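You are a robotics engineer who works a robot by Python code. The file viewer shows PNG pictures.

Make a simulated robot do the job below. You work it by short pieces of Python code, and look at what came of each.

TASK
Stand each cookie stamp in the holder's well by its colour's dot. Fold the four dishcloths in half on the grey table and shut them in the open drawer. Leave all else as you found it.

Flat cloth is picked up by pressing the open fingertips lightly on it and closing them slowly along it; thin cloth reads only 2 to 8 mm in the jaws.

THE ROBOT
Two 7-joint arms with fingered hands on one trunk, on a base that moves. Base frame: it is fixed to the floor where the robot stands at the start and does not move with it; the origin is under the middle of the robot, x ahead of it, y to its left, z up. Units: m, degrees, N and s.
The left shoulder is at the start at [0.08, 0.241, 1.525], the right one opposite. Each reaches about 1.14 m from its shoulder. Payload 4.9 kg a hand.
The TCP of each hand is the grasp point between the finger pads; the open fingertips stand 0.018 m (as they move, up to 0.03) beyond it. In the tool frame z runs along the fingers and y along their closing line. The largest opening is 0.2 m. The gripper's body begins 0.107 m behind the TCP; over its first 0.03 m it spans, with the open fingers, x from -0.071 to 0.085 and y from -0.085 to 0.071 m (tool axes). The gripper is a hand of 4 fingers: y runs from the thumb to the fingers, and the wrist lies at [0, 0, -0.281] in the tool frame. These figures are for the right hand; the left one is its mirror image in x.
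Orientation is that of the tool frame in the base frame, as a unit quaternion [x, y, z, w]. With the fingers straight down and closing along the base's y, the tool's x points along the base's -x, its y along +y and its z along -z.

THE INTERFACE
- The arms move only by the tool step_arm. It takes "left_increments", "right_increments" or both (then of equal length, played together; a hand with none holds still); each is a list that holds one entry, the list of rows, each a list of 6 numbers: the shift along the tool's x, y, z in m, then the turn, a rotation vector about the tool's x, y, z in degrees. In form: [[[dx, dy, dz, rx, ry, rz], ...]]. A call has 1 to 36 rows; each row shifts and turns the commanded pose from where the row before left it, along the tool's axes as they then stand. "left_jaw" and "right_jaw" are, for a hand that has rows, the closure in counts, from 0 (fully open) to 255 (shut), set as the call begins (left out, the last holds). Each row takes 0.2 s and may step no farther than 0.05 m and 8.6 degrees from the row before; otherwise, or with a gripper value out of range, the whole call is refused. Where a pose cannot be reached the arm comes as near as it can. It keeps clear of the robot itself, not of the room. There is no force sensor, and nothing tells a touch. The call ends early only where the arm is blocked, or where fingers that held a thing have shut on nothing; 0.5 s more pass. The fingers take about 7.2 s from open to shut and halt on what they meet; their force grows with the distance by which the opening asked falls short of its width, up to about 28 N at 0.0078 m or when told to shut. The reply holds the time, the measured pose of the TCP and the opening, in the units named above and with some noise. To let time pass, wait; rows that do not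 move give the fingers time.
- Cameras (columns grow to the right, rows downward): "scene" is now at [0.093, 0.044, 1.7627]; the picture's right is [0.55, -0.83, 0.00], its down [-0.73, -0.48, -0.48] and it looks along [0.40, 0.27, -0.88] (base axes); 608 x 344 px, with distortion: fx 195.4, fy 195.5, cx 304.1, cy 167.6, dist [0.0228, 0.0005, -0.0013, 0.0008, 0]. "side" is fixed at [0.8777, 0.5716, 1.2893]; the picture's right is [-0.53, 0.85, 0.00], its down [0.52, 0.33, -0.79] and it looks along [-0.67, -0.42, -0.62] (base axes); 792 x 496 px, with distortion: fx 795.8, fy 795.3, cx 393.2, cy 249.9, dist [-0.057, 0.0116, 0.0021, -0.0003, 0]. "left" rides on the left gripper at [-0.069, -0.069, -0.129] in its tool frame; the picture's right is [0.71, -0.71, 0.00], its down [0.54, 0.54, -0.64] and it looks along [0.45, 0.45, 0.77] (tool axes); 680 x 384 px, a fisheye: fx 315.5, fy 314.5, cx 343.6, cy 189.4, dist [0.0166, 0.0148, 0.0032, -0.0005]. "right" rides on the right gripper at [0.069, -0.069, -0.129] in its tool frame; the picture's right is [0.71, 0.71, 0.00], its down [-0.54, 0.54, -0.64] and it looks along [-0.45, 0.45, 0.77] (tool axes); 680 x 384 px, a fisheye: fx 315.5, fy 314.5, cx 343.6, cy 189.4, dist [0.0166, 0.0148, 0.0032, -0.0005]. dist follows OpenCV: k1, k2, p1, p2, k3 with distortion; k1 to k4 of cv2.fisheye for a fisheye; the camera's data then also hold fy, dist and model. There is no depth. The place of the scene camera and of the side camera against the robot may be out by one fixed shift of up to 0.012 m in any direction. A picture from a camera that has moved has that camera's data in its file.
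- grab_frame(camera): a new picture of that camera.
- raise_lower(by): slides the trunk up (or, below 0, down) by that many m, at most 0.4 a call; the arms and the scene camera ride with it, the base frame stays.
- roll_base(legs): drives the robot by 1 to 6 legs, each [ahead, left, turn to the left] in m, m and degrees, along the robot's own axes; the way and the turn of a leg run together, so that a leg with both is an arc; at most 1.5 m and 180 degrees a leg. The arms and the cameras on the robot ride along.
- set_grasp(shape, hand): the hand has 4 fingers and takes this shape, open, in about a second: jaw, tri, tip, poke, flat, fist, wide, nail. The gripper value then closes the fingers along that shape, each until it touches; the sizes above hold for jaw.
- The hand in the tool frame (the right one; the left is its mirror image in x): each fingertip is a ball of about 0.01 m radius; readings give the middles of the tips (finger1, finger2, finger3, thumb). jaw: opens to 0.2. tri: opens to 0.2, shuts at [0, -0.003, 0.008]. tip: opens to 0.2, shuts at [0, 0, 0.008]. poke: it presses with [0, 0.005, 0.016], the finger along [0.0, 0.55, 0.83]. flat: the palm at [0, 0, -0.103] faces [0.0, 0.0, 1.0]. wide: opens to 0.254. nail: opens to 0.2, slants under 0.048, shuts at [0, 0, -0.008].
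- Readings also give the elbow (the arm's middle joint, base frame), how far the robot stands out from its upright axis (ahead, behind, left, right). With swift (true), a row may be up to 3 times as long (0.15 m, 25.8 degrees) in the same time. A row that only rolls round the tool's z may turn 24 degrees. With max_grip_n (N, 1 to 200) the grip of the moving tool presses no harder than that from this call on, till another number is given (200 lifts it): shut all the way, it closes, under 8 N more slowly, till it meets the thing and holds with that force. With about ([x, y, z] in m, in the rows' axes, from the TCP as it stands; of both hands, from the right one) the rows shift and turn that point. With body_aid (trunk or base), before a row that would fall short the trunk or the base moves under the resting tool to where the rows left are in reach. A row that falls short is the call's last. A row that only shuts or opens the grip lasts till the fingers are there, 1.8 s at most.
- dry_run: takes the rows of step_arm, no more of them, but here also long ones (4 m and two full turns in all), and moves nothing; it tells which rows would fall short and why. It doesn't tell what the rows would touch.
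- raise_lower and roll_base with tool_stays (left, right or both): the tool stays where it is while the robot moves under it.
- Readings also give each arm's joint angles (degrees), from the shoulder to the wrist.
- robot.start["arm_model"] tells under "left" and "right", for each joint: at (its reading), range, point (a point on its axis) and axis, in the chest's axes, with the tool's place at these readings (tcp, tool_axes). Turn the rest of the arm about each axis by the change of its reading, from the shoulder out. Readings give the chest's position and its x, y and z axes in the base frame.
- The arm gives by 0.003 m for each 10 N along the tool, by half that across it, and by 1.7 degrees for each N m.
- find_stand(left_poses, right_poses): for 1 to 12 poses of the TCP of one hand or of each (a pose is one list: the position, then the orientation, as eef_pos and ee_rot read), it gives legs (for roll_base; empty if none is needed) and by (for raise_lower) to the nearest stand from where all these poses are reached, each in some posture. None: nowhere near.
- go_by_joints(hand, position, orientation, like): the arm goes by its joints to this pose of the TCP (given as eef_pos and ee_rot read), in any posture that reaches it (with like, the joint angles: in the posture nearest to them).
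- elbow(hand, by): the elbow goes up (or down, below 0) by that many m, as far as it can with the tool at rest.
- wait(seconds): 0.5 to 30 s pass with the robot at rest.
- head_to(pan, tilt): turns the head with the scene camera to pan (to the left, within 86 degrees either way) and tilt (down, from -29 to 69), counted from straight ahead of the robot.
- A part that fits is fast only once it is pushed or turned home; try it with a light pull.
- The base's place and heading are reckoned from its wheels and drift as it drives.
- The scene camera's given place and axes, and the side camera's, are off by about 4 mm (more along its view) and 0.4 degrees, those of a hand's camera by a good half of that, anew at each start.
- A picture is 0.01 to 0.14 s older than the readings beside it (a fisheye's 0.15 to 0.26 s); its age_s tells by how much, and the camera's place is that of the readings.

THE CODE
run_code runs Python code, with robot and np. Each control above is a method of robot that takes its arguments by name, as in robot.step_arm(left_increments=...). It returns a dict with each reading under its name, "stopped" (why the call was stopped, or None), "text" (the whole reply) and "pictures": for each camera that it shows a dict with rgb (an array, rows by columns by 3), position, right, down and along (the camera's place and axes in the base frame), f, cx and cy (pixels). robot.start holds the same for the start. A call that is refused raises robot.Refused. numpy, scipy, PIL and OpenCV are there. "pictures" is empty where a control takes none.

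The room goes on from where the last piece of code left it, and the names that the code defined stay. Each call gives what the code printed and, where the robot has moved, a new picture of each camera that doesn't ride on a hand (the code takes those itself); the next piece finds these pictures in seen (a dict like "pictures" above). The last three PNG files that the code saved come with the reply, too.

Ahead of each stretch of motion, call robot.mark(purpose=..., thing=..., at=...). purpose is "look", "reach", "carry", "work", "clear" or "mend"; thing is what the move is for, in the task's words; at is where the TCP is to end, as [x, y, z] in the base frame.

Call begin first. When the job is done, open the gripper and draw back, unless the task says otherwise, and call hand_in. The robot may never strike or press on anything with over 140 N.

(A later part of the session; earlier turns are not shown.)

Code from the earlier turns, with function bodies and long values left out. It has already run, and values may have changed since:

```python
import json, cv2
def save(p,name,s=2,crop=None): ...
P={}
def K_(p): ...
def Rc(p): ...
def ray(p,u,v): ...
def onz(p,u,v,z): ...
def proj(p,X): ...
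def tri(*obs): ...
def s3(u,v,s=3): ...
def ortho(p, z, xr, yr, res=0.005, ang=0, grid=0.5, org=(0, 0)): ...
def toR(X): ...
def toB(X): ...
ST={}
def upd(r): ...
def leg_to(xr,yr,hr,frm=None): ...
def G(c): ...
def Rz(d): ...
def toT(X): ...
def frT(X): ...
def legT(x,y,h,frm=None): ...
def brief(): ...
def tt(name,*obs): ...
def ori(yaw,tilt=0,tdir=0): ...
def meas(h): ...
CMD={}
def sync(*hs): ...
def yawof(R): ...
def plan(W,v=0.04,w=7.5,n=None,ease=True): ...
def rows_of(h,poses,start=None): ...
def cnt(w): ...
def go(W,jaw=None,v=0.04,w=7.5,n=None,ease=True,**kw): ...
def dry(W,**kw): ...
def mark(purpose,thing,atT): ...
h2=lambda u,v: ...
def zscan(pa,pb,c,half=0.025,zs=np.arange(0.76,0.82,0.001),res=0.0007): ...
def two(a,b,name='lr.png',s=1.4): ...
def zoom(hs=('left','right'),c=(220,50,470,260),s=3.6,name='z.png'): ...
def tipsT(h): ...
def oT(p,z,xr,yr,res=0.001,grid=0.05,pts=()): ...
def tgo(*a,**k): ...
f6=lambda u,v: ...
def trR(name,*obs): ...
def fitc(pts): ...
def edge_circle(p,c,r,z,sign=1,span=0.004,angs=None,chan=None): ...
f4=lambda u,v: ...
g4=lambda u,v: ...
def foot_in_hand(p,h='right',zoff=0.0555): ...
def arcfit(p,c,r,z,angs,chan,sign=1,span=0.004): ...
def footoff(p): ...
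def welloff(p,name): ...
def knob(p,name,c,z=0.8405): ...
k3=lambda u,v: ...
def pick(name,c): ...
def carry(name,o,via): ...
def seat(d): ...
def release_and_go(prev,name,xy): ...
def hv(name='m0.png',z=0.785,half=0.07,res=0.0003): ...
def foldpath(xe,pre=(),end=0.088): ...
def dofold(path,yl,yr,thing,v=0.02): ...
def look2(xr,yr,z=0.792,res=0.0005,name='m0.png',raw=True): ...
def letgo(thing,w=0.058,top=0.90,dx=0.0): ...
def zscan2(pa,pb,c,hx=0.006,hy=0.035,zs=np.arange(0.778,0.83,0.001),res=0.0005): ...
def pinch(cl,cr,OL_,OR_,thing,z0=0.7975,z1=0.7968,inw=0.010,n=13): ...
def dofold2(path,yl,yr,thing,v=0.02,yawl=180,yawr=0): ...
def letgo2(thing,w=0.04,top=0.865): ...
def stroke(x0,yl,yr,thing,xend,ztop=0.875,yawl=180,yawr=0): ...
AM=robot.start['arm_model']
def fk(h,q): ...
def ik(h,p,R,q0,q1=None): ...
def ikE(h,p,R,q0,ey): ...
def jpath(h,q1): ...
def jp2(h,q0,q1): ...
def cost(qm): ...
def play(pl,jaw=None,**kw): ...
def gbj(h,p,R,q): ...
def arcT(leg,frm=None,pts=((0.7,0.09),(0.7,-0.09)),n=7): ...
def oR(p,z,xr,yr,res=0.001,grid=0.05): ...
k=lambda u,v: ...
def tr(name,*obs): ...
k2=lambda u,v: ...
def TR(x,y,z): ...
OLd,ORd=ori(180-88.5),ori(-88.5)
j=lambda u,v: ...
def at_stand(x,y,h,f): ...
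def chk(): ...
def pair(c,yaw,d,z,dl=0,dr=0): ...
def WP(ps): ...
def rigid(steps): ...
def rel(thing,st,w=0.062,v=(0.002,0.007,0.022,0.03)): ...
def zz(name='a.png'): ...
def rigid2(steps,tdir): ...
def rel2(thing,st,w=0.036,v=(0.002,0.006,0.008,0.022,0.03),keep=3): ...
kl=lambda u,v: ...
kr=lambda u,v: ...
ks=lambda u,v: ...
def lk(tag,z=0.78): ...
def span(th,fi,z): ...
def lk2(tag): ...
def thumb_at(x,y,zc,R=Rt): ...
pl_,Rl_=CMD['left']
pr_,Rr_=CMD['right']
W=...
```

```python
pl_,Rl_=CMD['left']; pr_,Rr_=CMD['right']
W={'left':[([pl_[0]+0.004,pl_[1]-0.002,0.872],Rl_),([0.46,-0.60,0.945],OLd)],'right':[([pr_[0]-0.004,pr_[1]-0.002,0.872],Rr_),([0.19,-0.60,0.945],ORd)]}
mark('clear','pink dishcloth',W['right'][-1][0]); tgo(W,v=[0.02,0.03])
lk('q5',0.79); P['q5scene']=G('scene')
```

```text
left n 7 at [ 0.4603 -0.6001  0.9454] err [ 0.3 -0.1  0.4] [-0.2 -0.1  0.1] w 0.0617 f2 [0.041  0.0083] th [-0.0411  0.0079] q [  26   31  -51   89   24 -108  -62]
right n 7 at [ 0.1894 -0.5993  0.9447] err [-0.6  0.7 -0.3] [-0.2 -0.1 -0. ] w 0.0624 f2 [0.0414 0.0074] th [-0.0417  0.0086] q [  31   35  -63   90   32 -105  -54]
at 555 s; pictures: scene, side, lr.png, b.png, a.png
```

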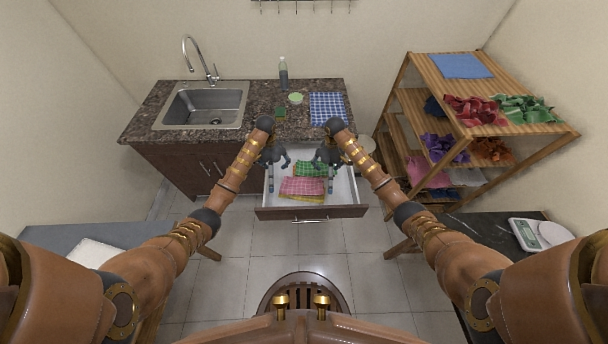

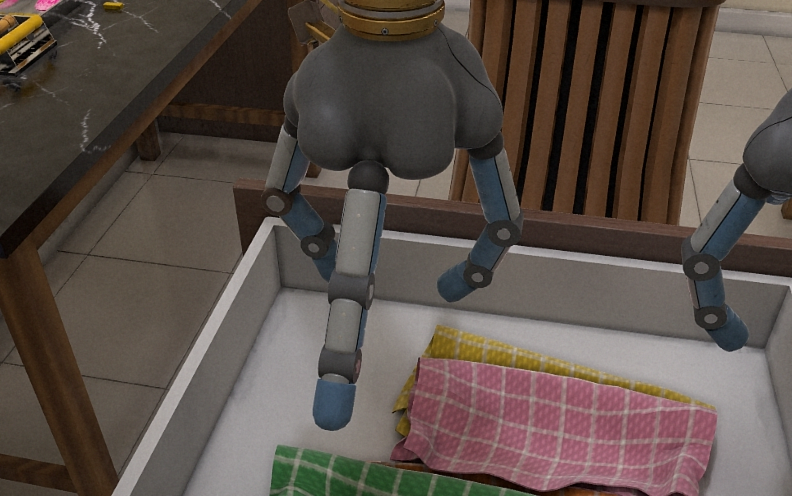

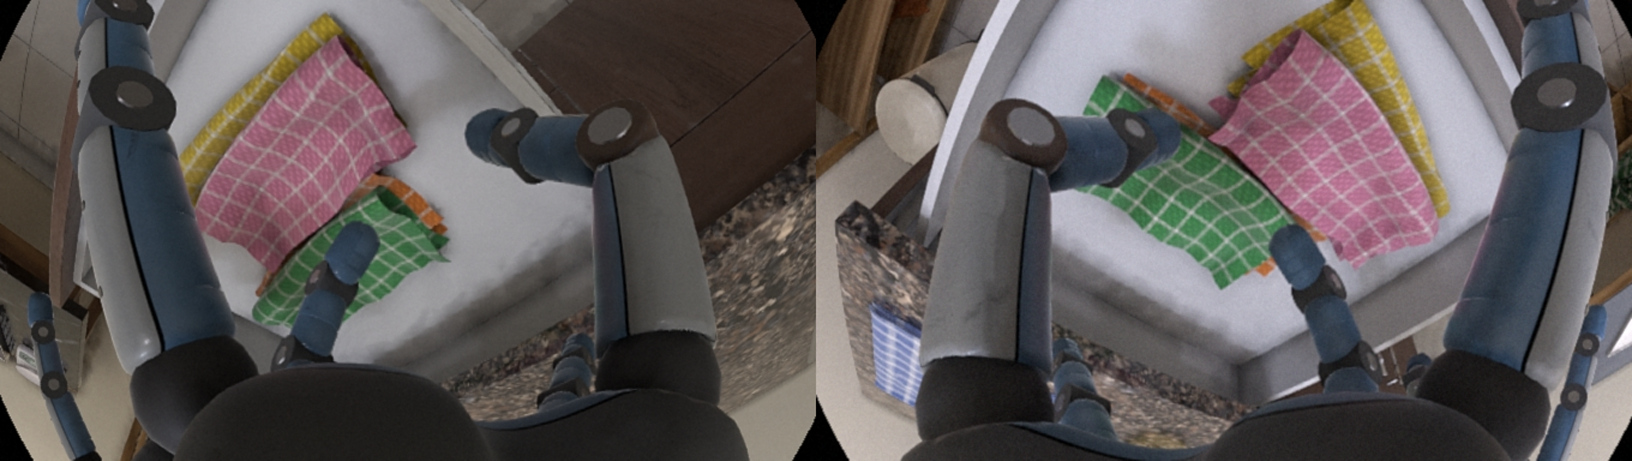

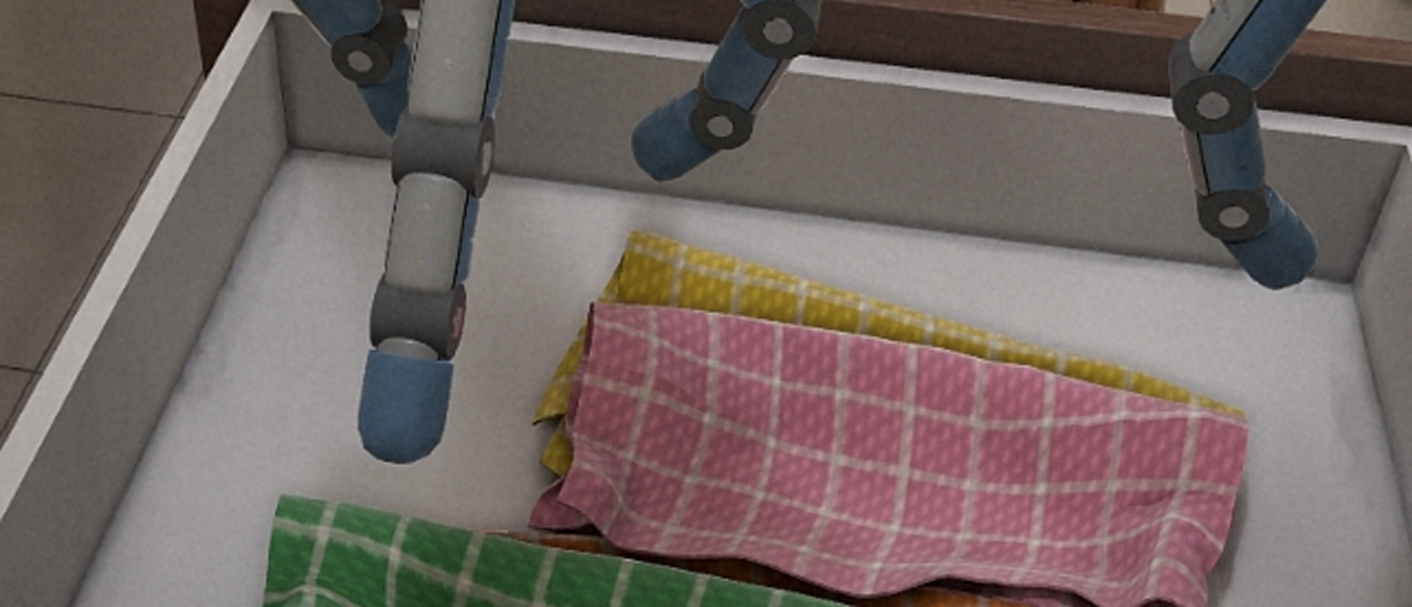

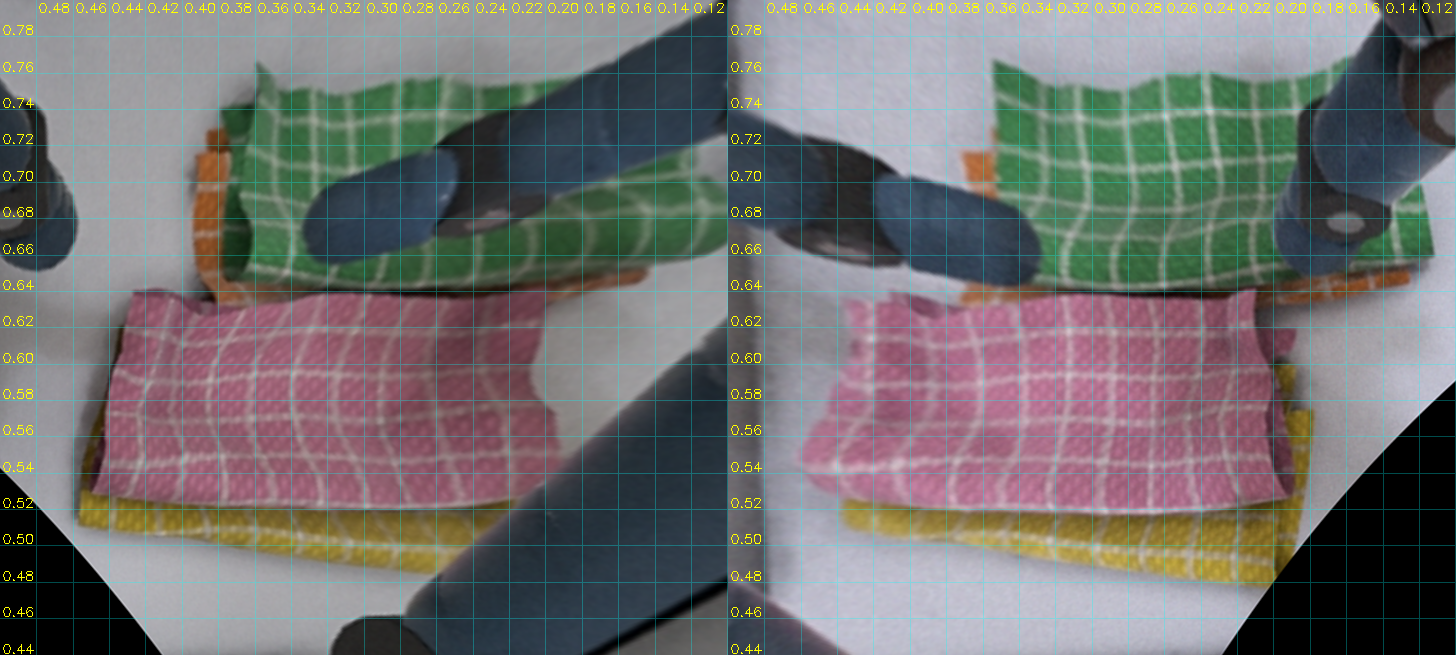

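```python
save(P['q5scene'],'a.png',8,(235,125,385,240))
save(np.hstack([oR(P['q5scene'],z,(0.28,0.95),(-0.05,0.62),0.001,0.05) for z in (0.81,0.872)]),'b.png',1)
```

```text
at 555 s; pictures: a.png, b.png
```

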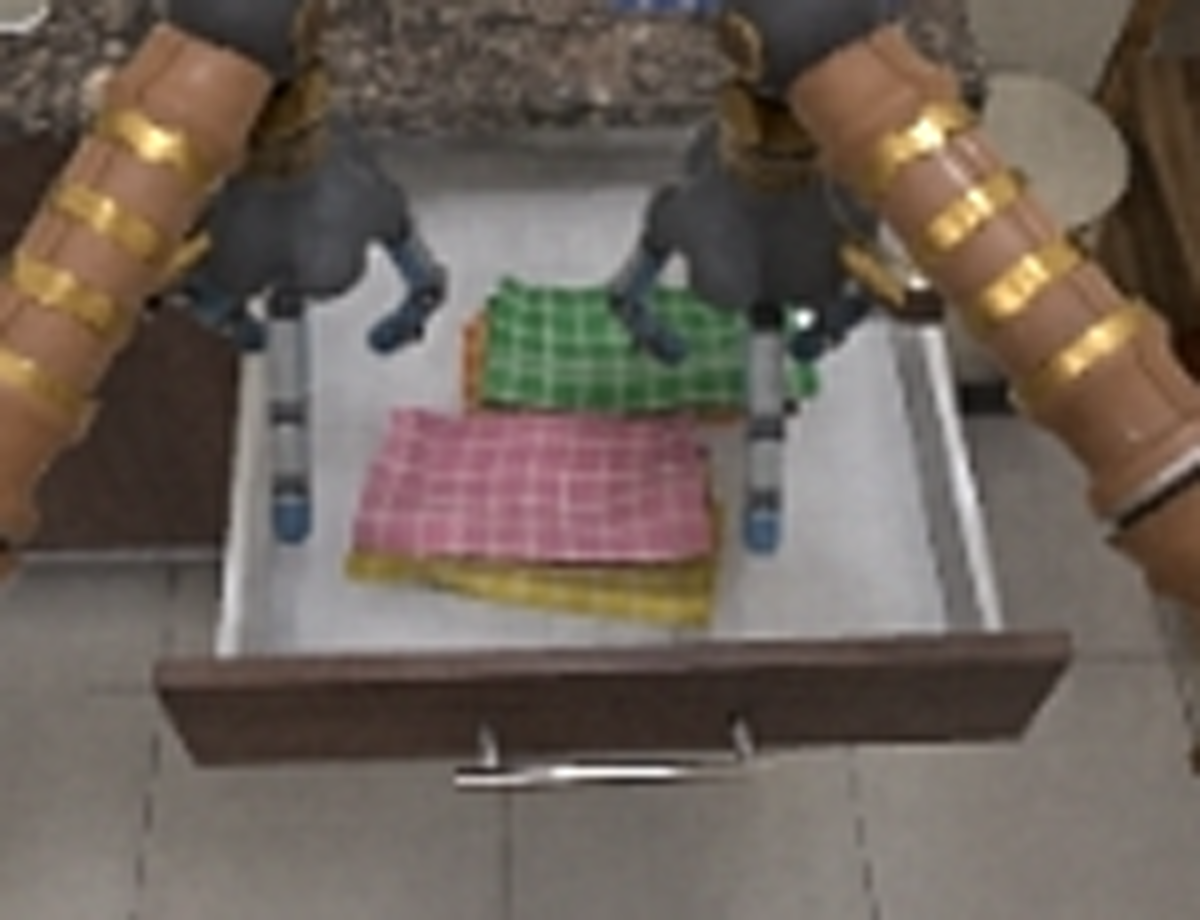

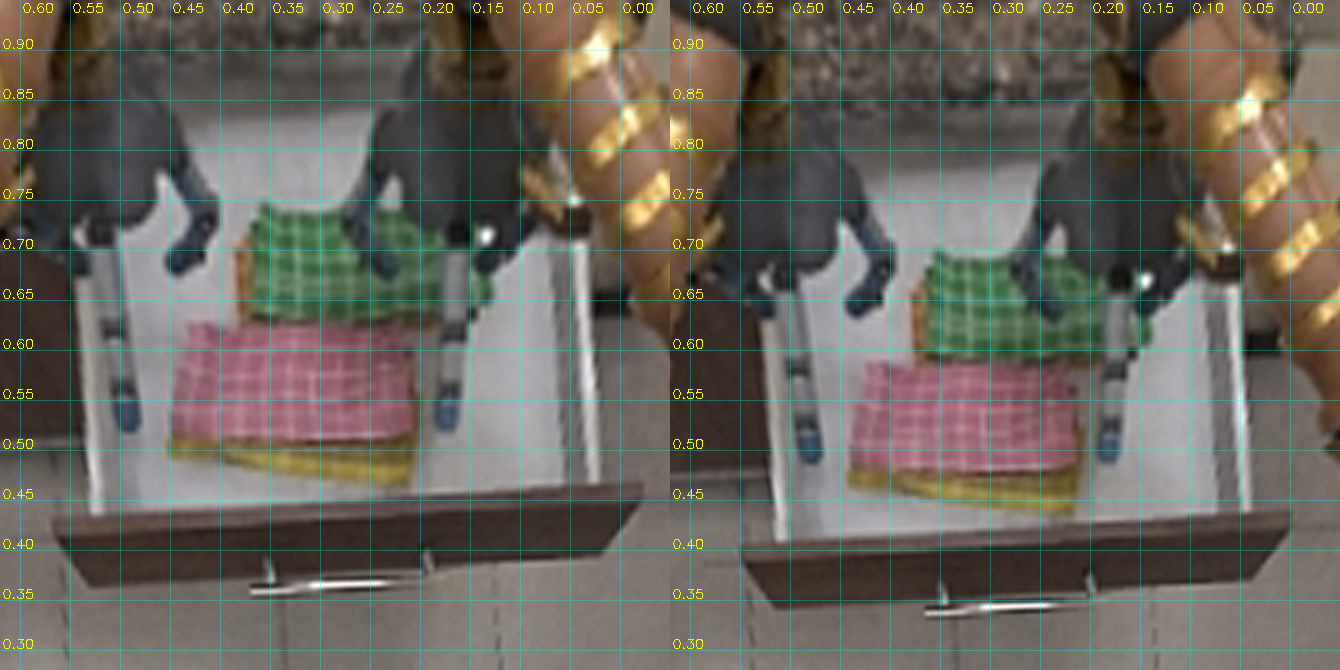

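```python
ad=np.radians(3.3); ud=np.array([np.cos(ad),np.sin(ad)]); h0=np.array([0.372,0.272])
def PH(s,z): 
    q=h0+ud*s; return TR(q[0],q[1],z)
def Rp(t,roll=0): return ori(-86.7+roll,t,93.3)
for roll in (0,-45,45):
  for t0,t1 in ((45,45),(38,50)):
    W={'right':[(TR(0.44,0.22,0.955),Rp(15,roll*0.4)),(PH(-0.055,0.90),Rp(t0-8,roll*0.9)),(PH(-0.055,0.805),Rp(t0,roll)),(PH(0.2,0.805),Rp((t0+t1)/2,roll)),(PH(0.45,0.805),Rp(t1,roll))],
       'left':[(TR(0.56,0.53,0.955),OLd),(TR(0.53,0.58,0.96),OLd),(TR(0.52,0.60,0.96),OLd),(TR(0.52,0.60,0.96),OLd),(TR(0.52,0.60,0.96),OLd)]}
    pl=plan(W,0.04); r=robot.dry_run(**{h+'_increments':[rows_of(h,pl[h])] for h in pl}) if len(pl['right'])<=36 else None
    print(roll,t0,t1,len(pl['right']),r and r['text'].split('\n')[0])
print(robot.start['arm_model']['right']['range'] if 'range' in robot.start['arm_model']['right'] else AM['right']['range'])
```

```text
0 45 45 26 every row is in reach
0 38 50 26 every row is in reach
-45 45 45 27 every row is in reach
-45 38 50 26 every row is in reach
45 45 45 27 every row is in reach
45 38 50 26 every row is in reach
[[-107.0, 107.0], [-66.0, 124.0], [-147.0, 147.0], [2.0, 147.0], [-164.0, 164.0], [-115.0, 115.0], [-172.0, 172.0]]
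at 555 s; pictures: scene, side
```

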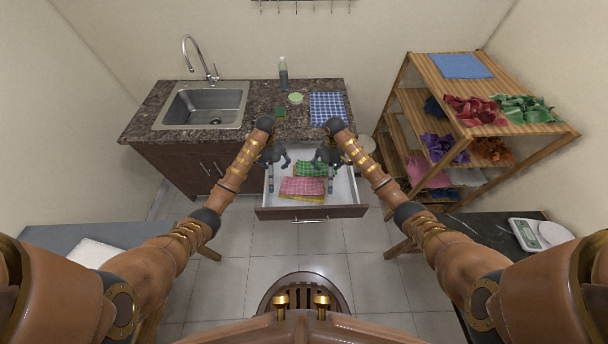

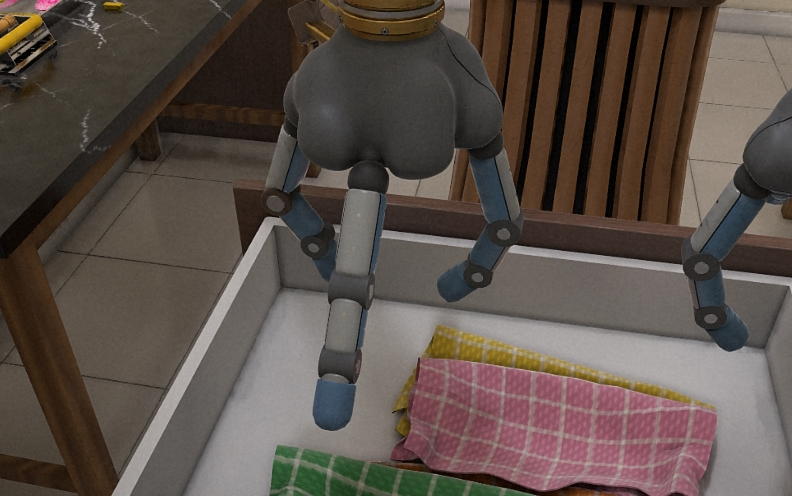

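```python
mark('reach','drawer',PH(-0.055,0.805))
r=upd(robot.set_grasp(shape='fist',hand='right')); brief(); print(ST['right_fingertips'])
p=G('side'); save(p,'b.png',2.2,(200,0,600,400)); two(G('left'),G('right'),s=1.2)
```

```text
left T [ 0.4602 -0.5999  0.9452] w 0.0617 tip q [26.2, 30.9, -51.0, 89.0, 24.4, -107.6, -61.5] elbT [ 0.63 -0.23  1.14]
right T [ 0.1896 -0.5995  0.9445] w 0.0 fist q [30.6, 35.3, -62.6, 89.7, 32.0, -104.7, -53.8] elbT [-0.04 -0.26  1.15]
base T [0.293 0.088] -88.3 chest z 1.5079 t 556.6
[[-0.0181, 0.0074, -0.0491], [0.0, -0.0076, -0.014], [0.0159, -0.0078, -0.0334], [-0.0006, 0.0119, -0.0617]]
at 557 s; pictures: scene, side, b.png, lr.png
```

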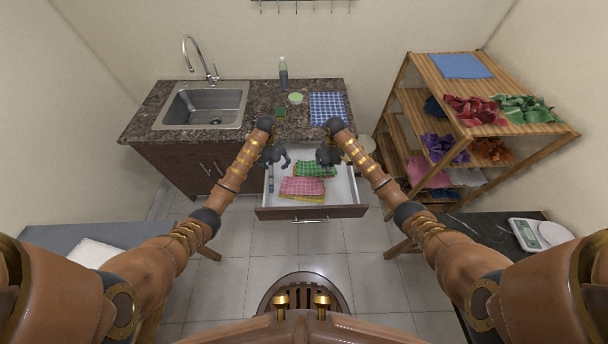

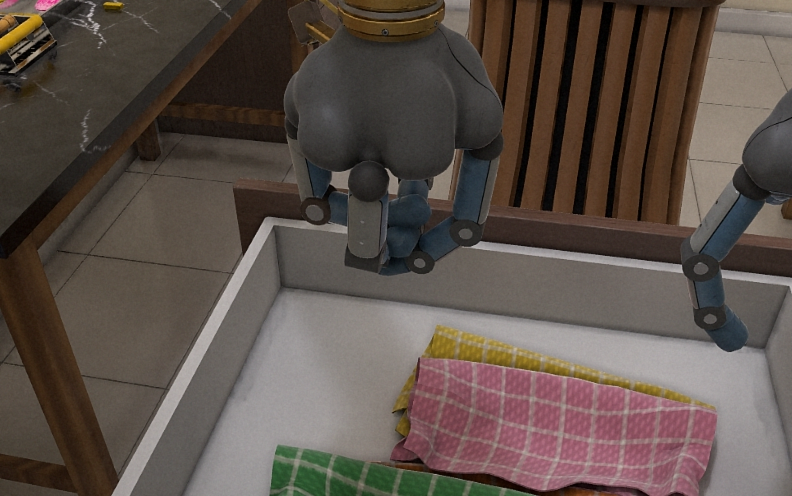

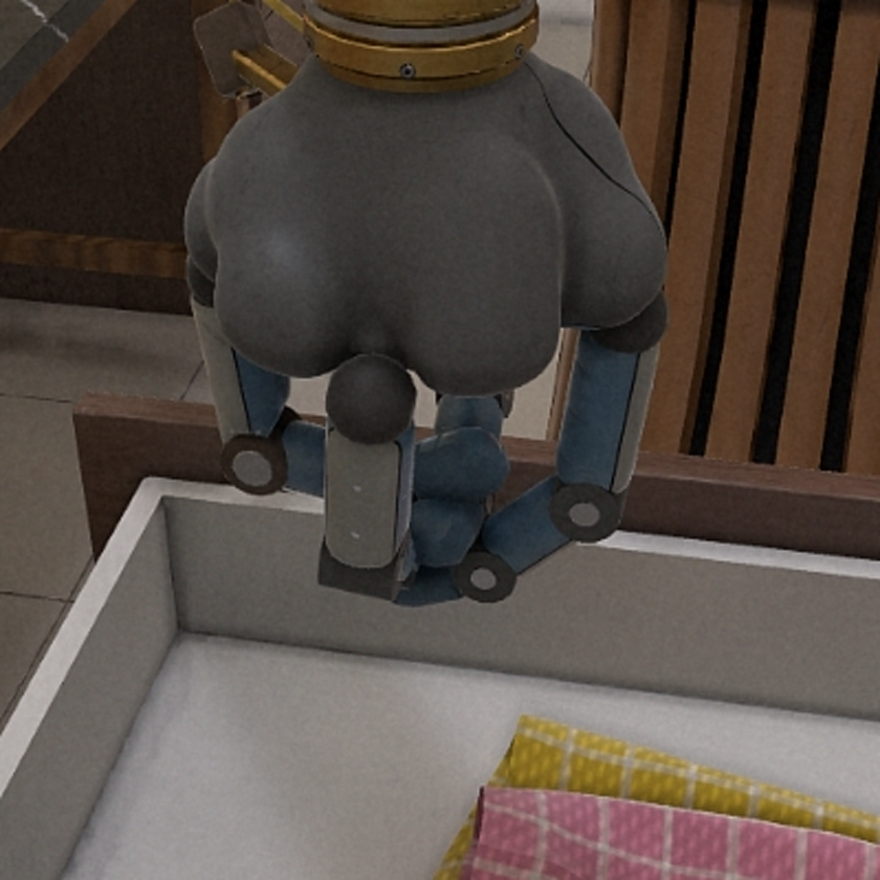

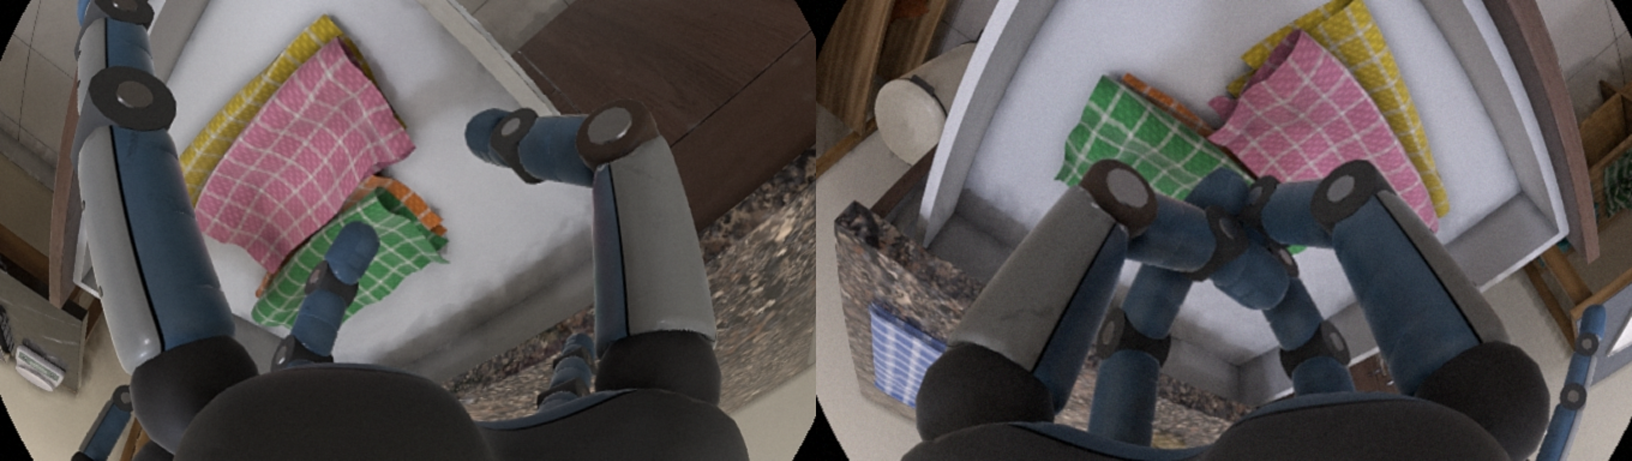

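```python
ims=[cv2.resize(np.clip(P[k]['rgb'][0:260,400:680].astype(float)*1.8,0,255).astype(np.uint8),None,fx=2.6,fy=2.6,interpolation=cv2.INTER_CUBIC) for k in ('q1left','q2left')]
save(np.hstack(ims),'a.png',1)
ims=[cv2.resize(np.clip(P[k]['rgb'][0:260,400:680].astype(float)*1.8,0,255).astype(np.uint8),None,fx=2.6,fy=2.6,interpolation=cv2.INTER_CUBIC) for k in ('q4left','q5left')]
save(np.hstack(ims),'b.png',1)
save(P['q5scene'],'m0.png',6,(110,120,270,230))
for k in ('q1left','q2left','q4left','q5left'): print(k,toR(np.array(P[k]['position'])).round(3))
```

```text
q1left [0.543 0.467 1.065]
q2left [0.509 0.476 1.116]
q4left [0.529 0.493 0.946]
q5left [0.528 0.527 1.075]
at 557 s; pictures: a.png, b.png, m0.png
```

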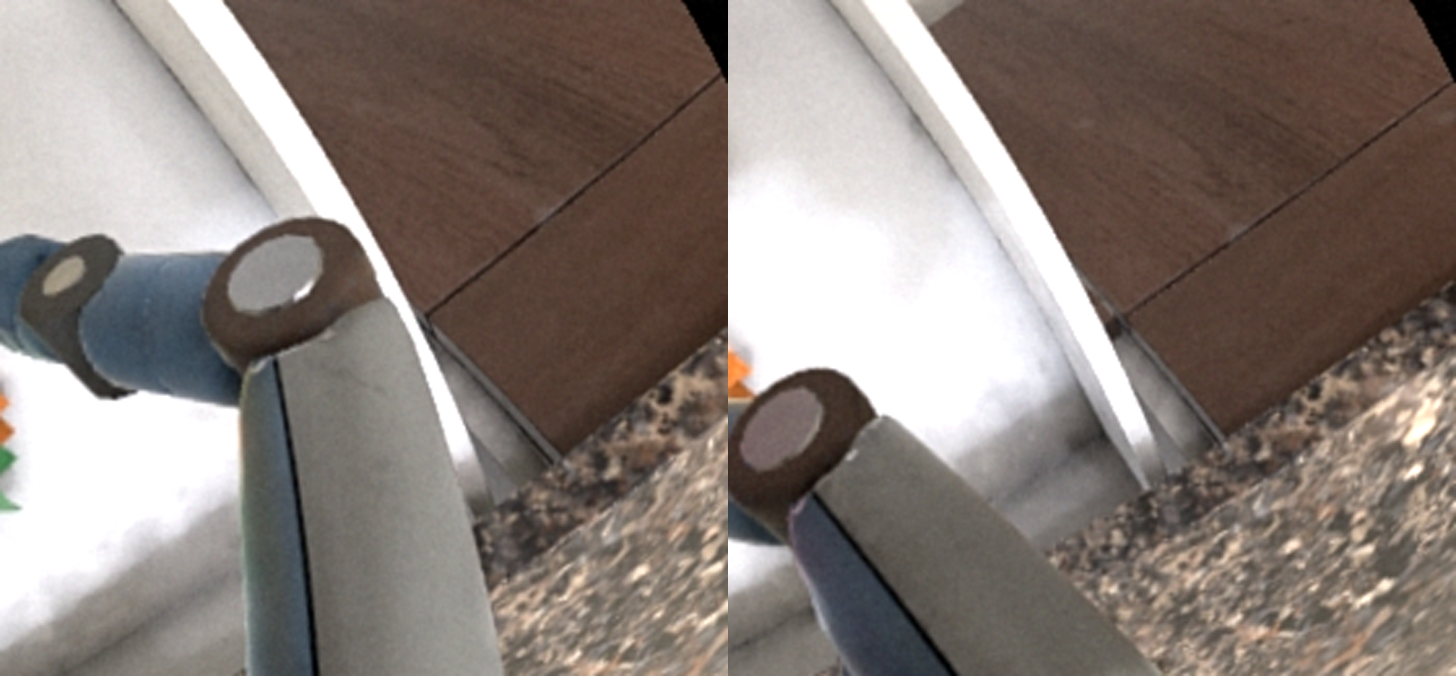

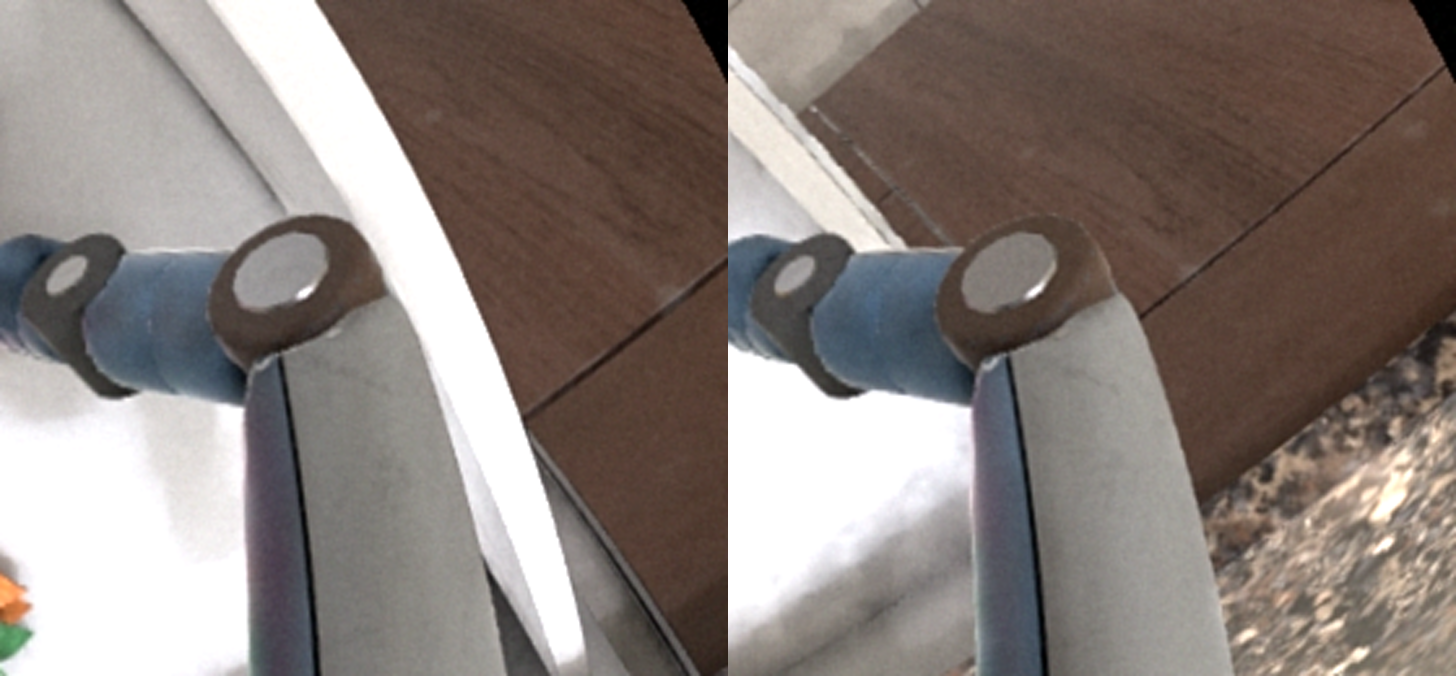

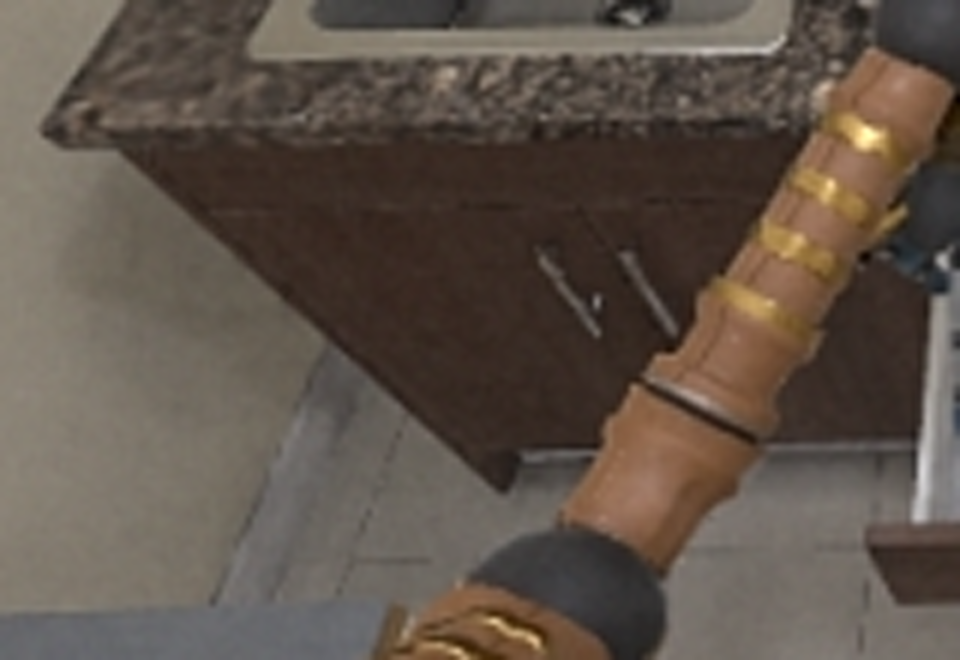

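```python
f=lambda u,v:(400+(u+0.5)/2.6-0.5,(v+0.5)/2.6-0.5)
X=tr('corner',(P['q2left'],*f(1124-728,317)),(P['q4left'],*f(524,418)))
X2=tr('corner3',(P['q1left'],*f(428,316)),(P['q2left'],*f(1124-728,317)),(P['q4left'],*f(524,418)))
for x in (X,X2): print('travel',(x[:2]-np.array([0.405,0.274]))@ud)
def Rq(t,roll,dy): return ori(-86.7+roll+dy,t,93.3+dy)
for z,dy,t in ((0.75,14,45),(0.755,16,42),(0.75,0,45)):
    W={'right':[(TR(0.44,0.22,0.945),Rq(14,-35,dy*.4)),(PH(-0.06,0.87),Rq(t-10,-75,dy)),(PH(-0.06,z),Rq(t,-90,dy)),(PH(0.2,z),Rq(t,-90,dy)),(PH(0.45,z),Rq(t,-90,dy))],
       'left':[(TR(0.56,0.53,0.955),OLd),(TR(0.53,0.58,0.96),OLd),(TR(0.52,0.60,0.96),OLd),(TR(0.52,0.60,0.96),OLd),(TR(0.52,0.60,0.96),OLd)]}
    pl=plan(W,0.04); r=robot.dry_run(**{h+'_increments':[rows_of(h,pl[h])] for h in pl}) if len(pl['right'])<=36 else None
    print(z,dy,t,len(pl['right']),r and r['text'][:500])
```

```text
corner [0.8555 0.5775 0.7356] [0.5, 0.7]
corner3 [0.8638 0.5779 0.7302] [2.9, 1.6, 2.0]
travel 0.4671832333363832
travel 0.47555042446179474
0.75 14 45 29 every row is in reach
left fingertips at the last pose, as now bent (base frame): [[0.129, 0.692, 0.973], [0.28, 0.711, 0.952], [0.398, 0.806, 0.973], [0.247, 0.787, 0.952]]
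right fingertips at the last pose, as now bent (base frame): [[0.643, 0.545, 0.788], [0.641, 0.569, 0.754], [0.622, 0.572, 0.768], [0.626, 0.555, 0.803]]
0.755 16 42 28 every row is in reach
left fingertips at the last pose, as now bent (base frame): [[0.129, 0.692, 0.973], [0.28, 0.711, 0.952], [0.398, 0.806, 0.973], [0.248, 0.787, 0.952]]
right fingertips at the last pose, as now bent (base frame): [[0.646, 0.546, 0.795], [0.642, 0.568, 0.76], [0.624, 0.572, 0.775], [0.629, 0.556, 0.81]]
0.75 0 45 30 right hand would fall short: row 30 (row 30: the arm is stretched; short by 0.003 m and 0.0 degrees; the last pose is in reach with the trunk moved by -0.15 m; with body_aid the robot looks for a place from which the rows are in reach)
left fingertips at the last pose, as now bent (base frame): [[0.129, 0.692, 0.973], [0.28, 0.711, 0.952], [0.398, 0.806, 0.973], [0.248, 0.786, 0.952]]
right fingertips at the last pose, as now bent (base frame): [[0.636, 0.549, 0.789], [0.64, 0.572, 0.754], [0.62
at 557 s; pictures: scene, side
```

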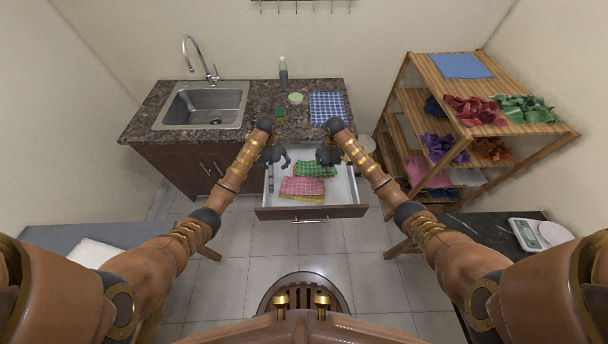

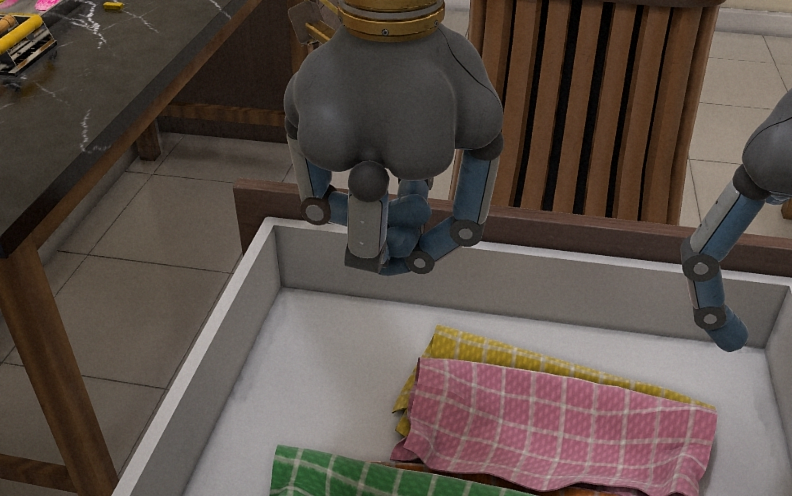

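```python
RP=Rq(45,-90,16)
W={'right':[(TR(0.44,0.22,0.945),Rq(14,-35,6)),(PH(-0.06,0.875),Rq(35,-75,14)),(PH(-0.052,0.752),RP)],
   'left':[(TR(0.56,0.54,0.955),OLd),(TR(0.53,0.60,0.96),OLd),(TR(0.52,0.62,0.96),OLd)]}
mark('reach','drawer',W['right'][-1][0]); tgo(W,v=[0.04,0.035,0.028])
for c in('left','right','side','scene'): P['h1'+c]=G(c)
two(P['h1left'],P['h1right'],s=1.2); save(P['h1scene'],'a.png',8,(245,170,385,280))
W2={'right':[(PH(0.2,0.752),RP),(PH(0.475,0.752),RP)]}; dry(W2)
```

```text
right n 16 at [ 0.2685 -0.3197  0.7515] err [-0.5  0.4 -0.5] [ 0.3  0.2 -0. ] w 0.0 f2 [-0.0238 -0.0422] th [-0.0019 -0.0874] q [ -1 -34 -18 105 -13 -27   3]
left n 16 at [ 0.62   -0.5205  0.9603] err [-0.  -0.5  0.3] [-0.1 -0.1 -0. ] w 0.0617 f2 [0.041  0.0083] th [-0.0411  0.0079] q [  50   22  -54  103   19 -115  -80]
15 right hand would fall short: row 14, 15 (row 14: the arm is stretched; short by 0.004 m and 0.0 degrees; the last pose is in reach with the trunk moved by -0.15 m; with body_aid the robot looks for a place from which the rows are in reach)
right fingertips at the last pose, as now bent (base frame): [[0.635, 0.53, 0.824], [0.634, 0.566, 0.764], [0.634, 0.573, 0.791], [0.629, 0.546, 0.812]]
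at 563 s; pictures: scene, side, lr.png, a.png
```

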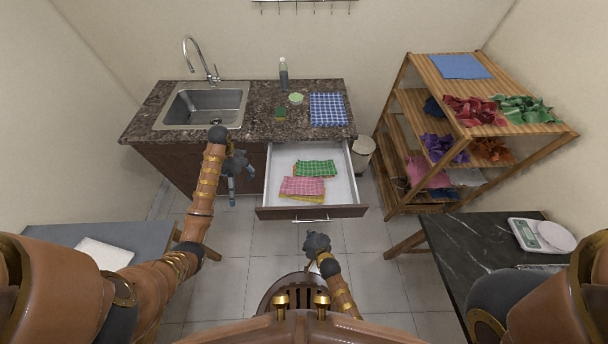

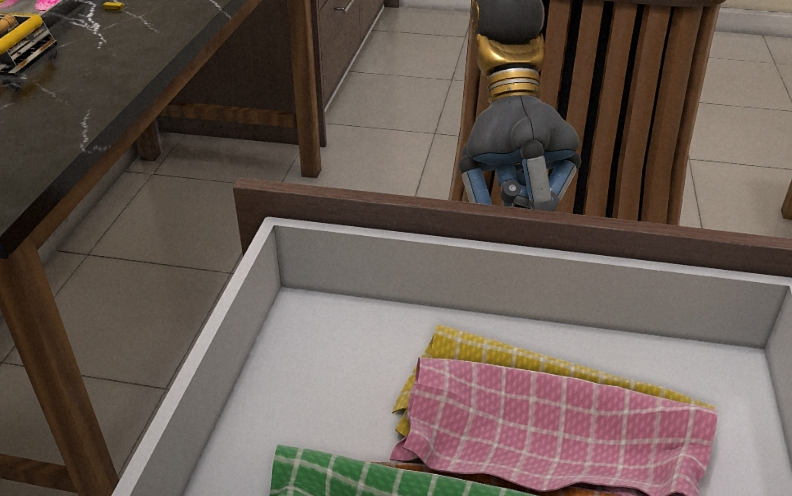

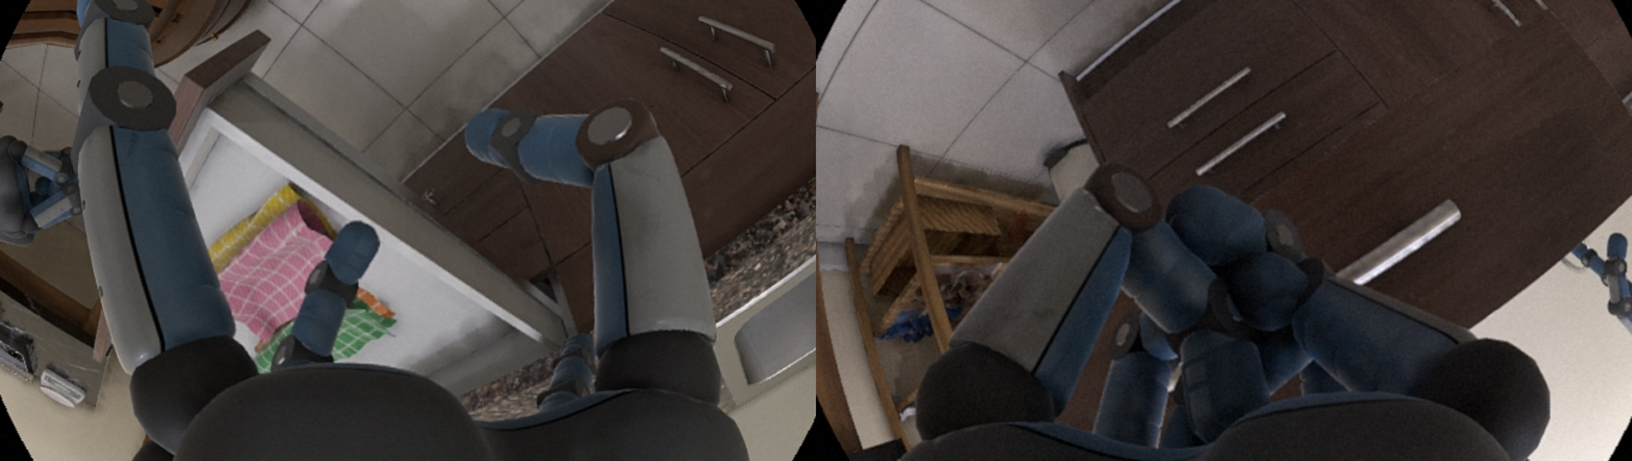

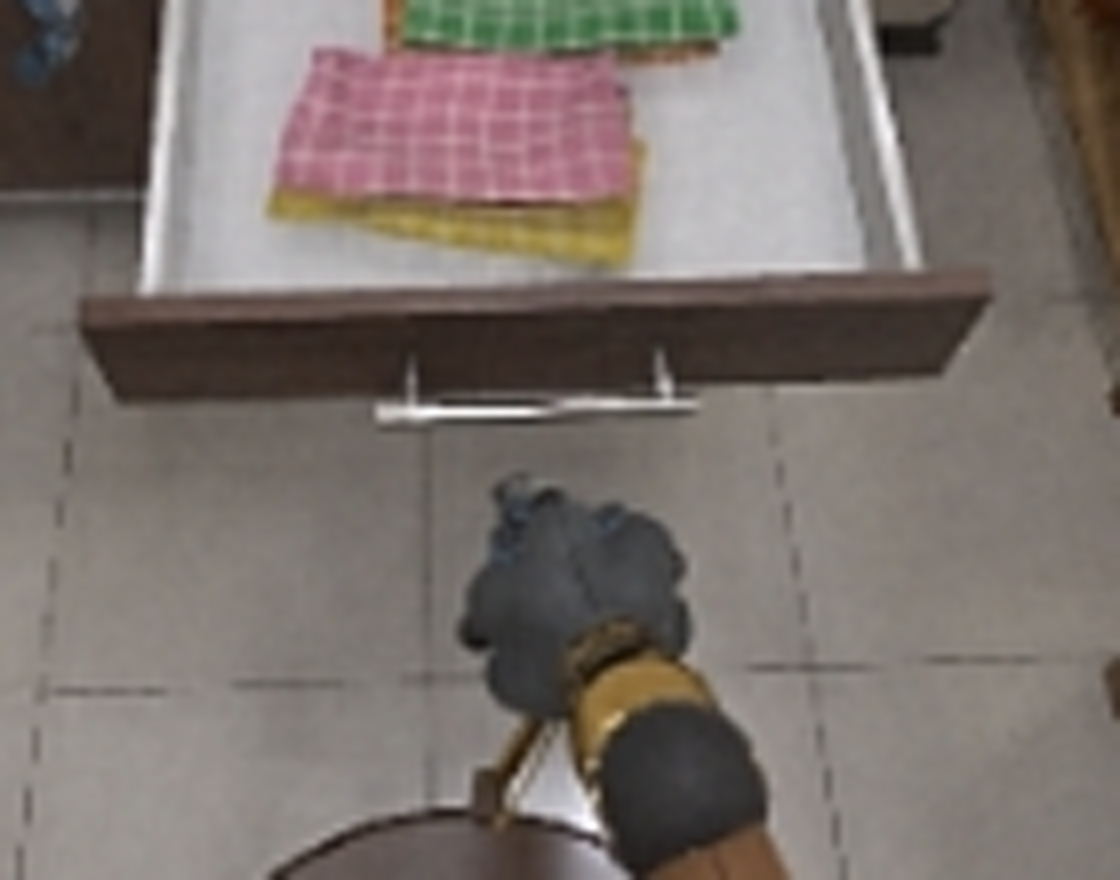

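```python
X=tr('bar left end',(P['h1right'],1453/1.2-680,210/1.2),(P['h1scene'],245+378/8-0.44,170+413/8-0.44))
print(ST['right_fingertips'])
save(P['h1left'],'a.png',6,(0,80,130,240)); save(P['h1side'],'b.png',5,(430,80,610,240))
for t,z,s in ((45,0.745,0.46),(40,0.745,0.46),(45,0.76,0.46)):
    Rr=Rq(t,-90,16); dry({'right':[(PH(0.2,z),Rr),(PH(s,z),Rr)]},v=0.02)
```

```text
bar left end [0.3635 0.3689 0.8052] [1.8, 0.2]
[[-0.0155, 0.0015, -0.0998], [0.0114, -0.0238, -0.0422], [0.0173, -0.002, -0.0582], [-0.0006, -0.0019, -0.0874]]
28 right hand would fall short: row 27, 28 (row 27: the arm is stretched; short by 0.004 m and 0.0 degrees; the last pose is in reach with the trunk moved by -0.15 m; with body_aid the robot looks for a place from which the rows are in reach)
right fingertips at the last pose, as now bent (base frame): [[0.621, 0.525, 0.817], [0.62, 0.561, 0.757], [0.62, 0.568, 0.784], [0.615, 0.541, 0.805]]
28 right hand would fall short: row 27, 28 (row 27: the arm is stretched; short by 0.008 m and 0.0 degrees; the last pose is in reach with the trunk moved by -0.15 m; with body_aid the robot looks for a place from which the rows are in reach)
right fingertips at the last pose, as now bent (base frame): [[0.626, 0.529, 0.823], [0.621, 0.562, 0.761], [0.623, 0.57, 0.788], [0.619, 0.544, 0.811]]
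28 every row is in reach
right fingertips at the last pose, as now bent (base frame): [[0.622, 0.525, 0.832], [0.621, 0.561, 0.772], [0.62, 0.568, 0.799], [0.615, 0.541, 0.82]]
at 563 s; pictures: scene, side, a.png, b.png
```

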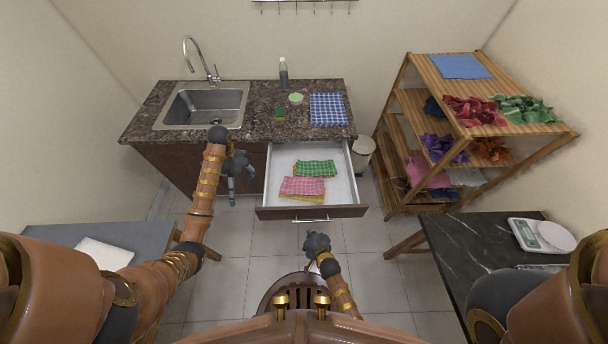

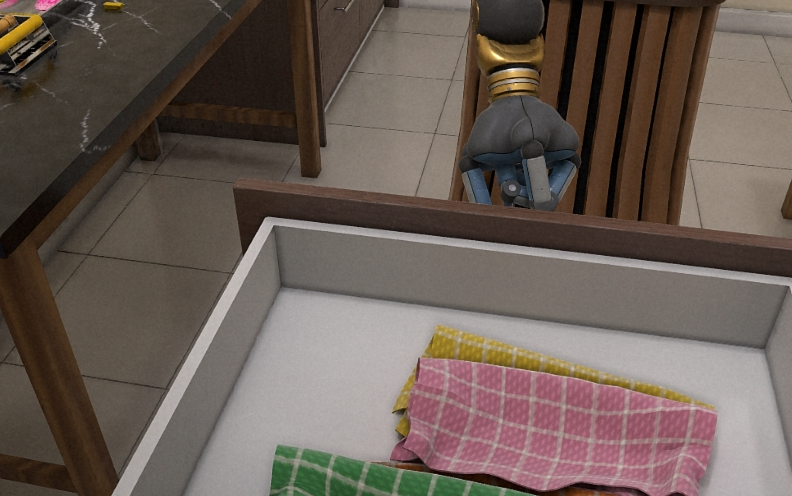

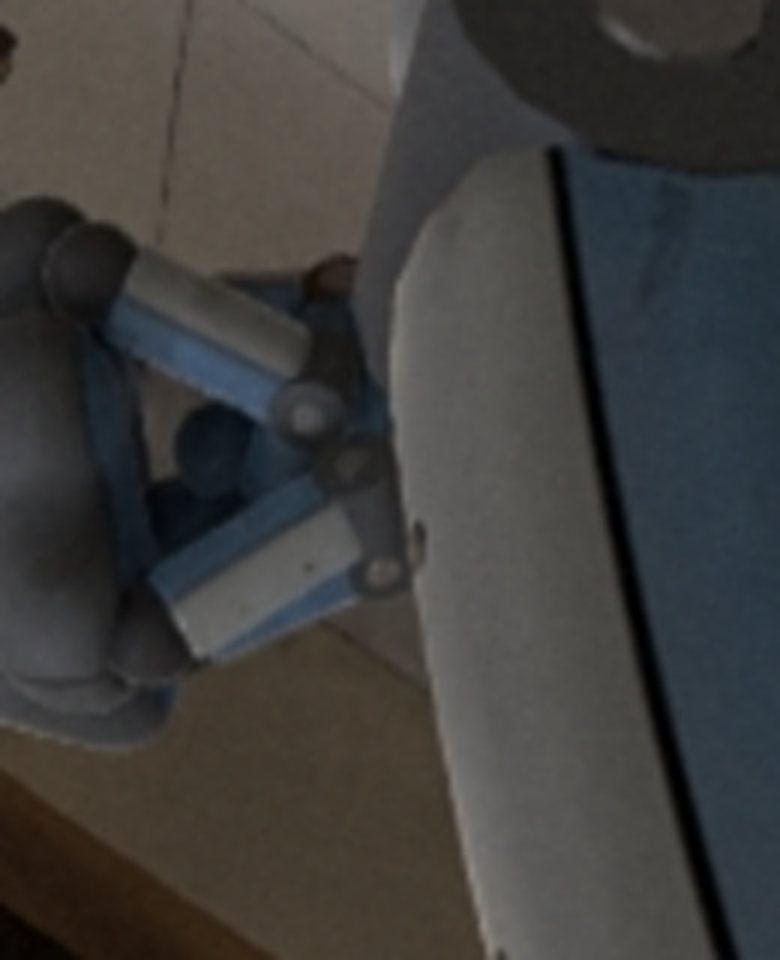

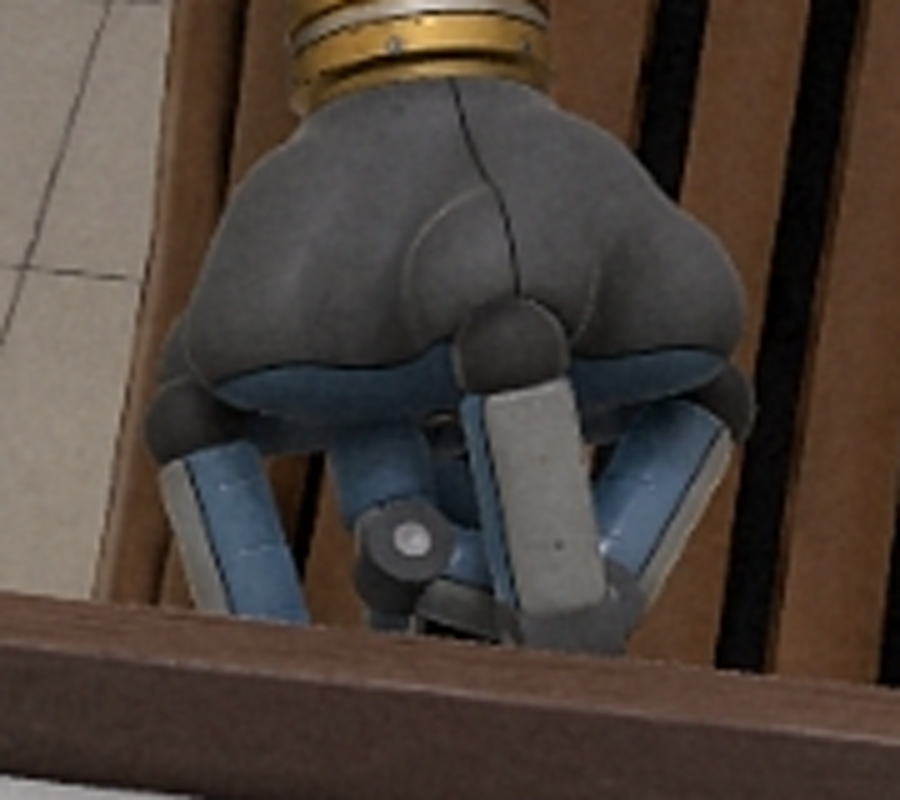

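```python
W={'right':[(PH(-0.012,0.757),RP),(PH(0.04,0.757),RP),(PH(0.37,0.757),RP),(PH(0.425,0.757),RP)]}
mark('work','drawer',W['right'][-1][0]); tgo(W,v=[0.009,0.015,0.022,0.012])
for c in('left','right','side','scene'): P['h2'+c]=G(c)
two(P['h2left'],P['h2right'],s=1.2); save(P['h2scene'],'a.png',8,(245,110,385,220)); print(ST['right_fingertips']); brief()
```

```text
right n 30 at [ 0.2967 -0.7955  0.7569] err [ 0.2  0.8 -0.1] [-0.4  0.2  0.2] w 0.0 f2 [-0.0238 -0.0433] th [-0.0006 -0.0877] q [ -6  30 -19  40   8 -24   3]
[[-0.0155, 0.0015, -0.0998], [0.0125, -0.0238, -0.0433], [0.0173, -0.002, -0.0582], [-0.0002, -0.0006, -0.0877]]
left T [ 0.6201 -0.5201  0.9604] w 0.0617 tip q [50.2, 21.1, -53.8, 104.0, 18.6, -115.2, -80.0] elbT [ 0.66 -0.13  1.1 ]
right T [ 0.2967 -0.7955  0.7569] w 0.0 fist q [-6.0, 30.0, -19.3, 40.4, 7.5, -23.8, 3.2] elbT [ 0.1  -0.25  1.14]
base T [0.293 0.088] -88.3 chest z 1.5086 t 569.1
at 569 s; pictures: scene, side, lr.png, a.png
```

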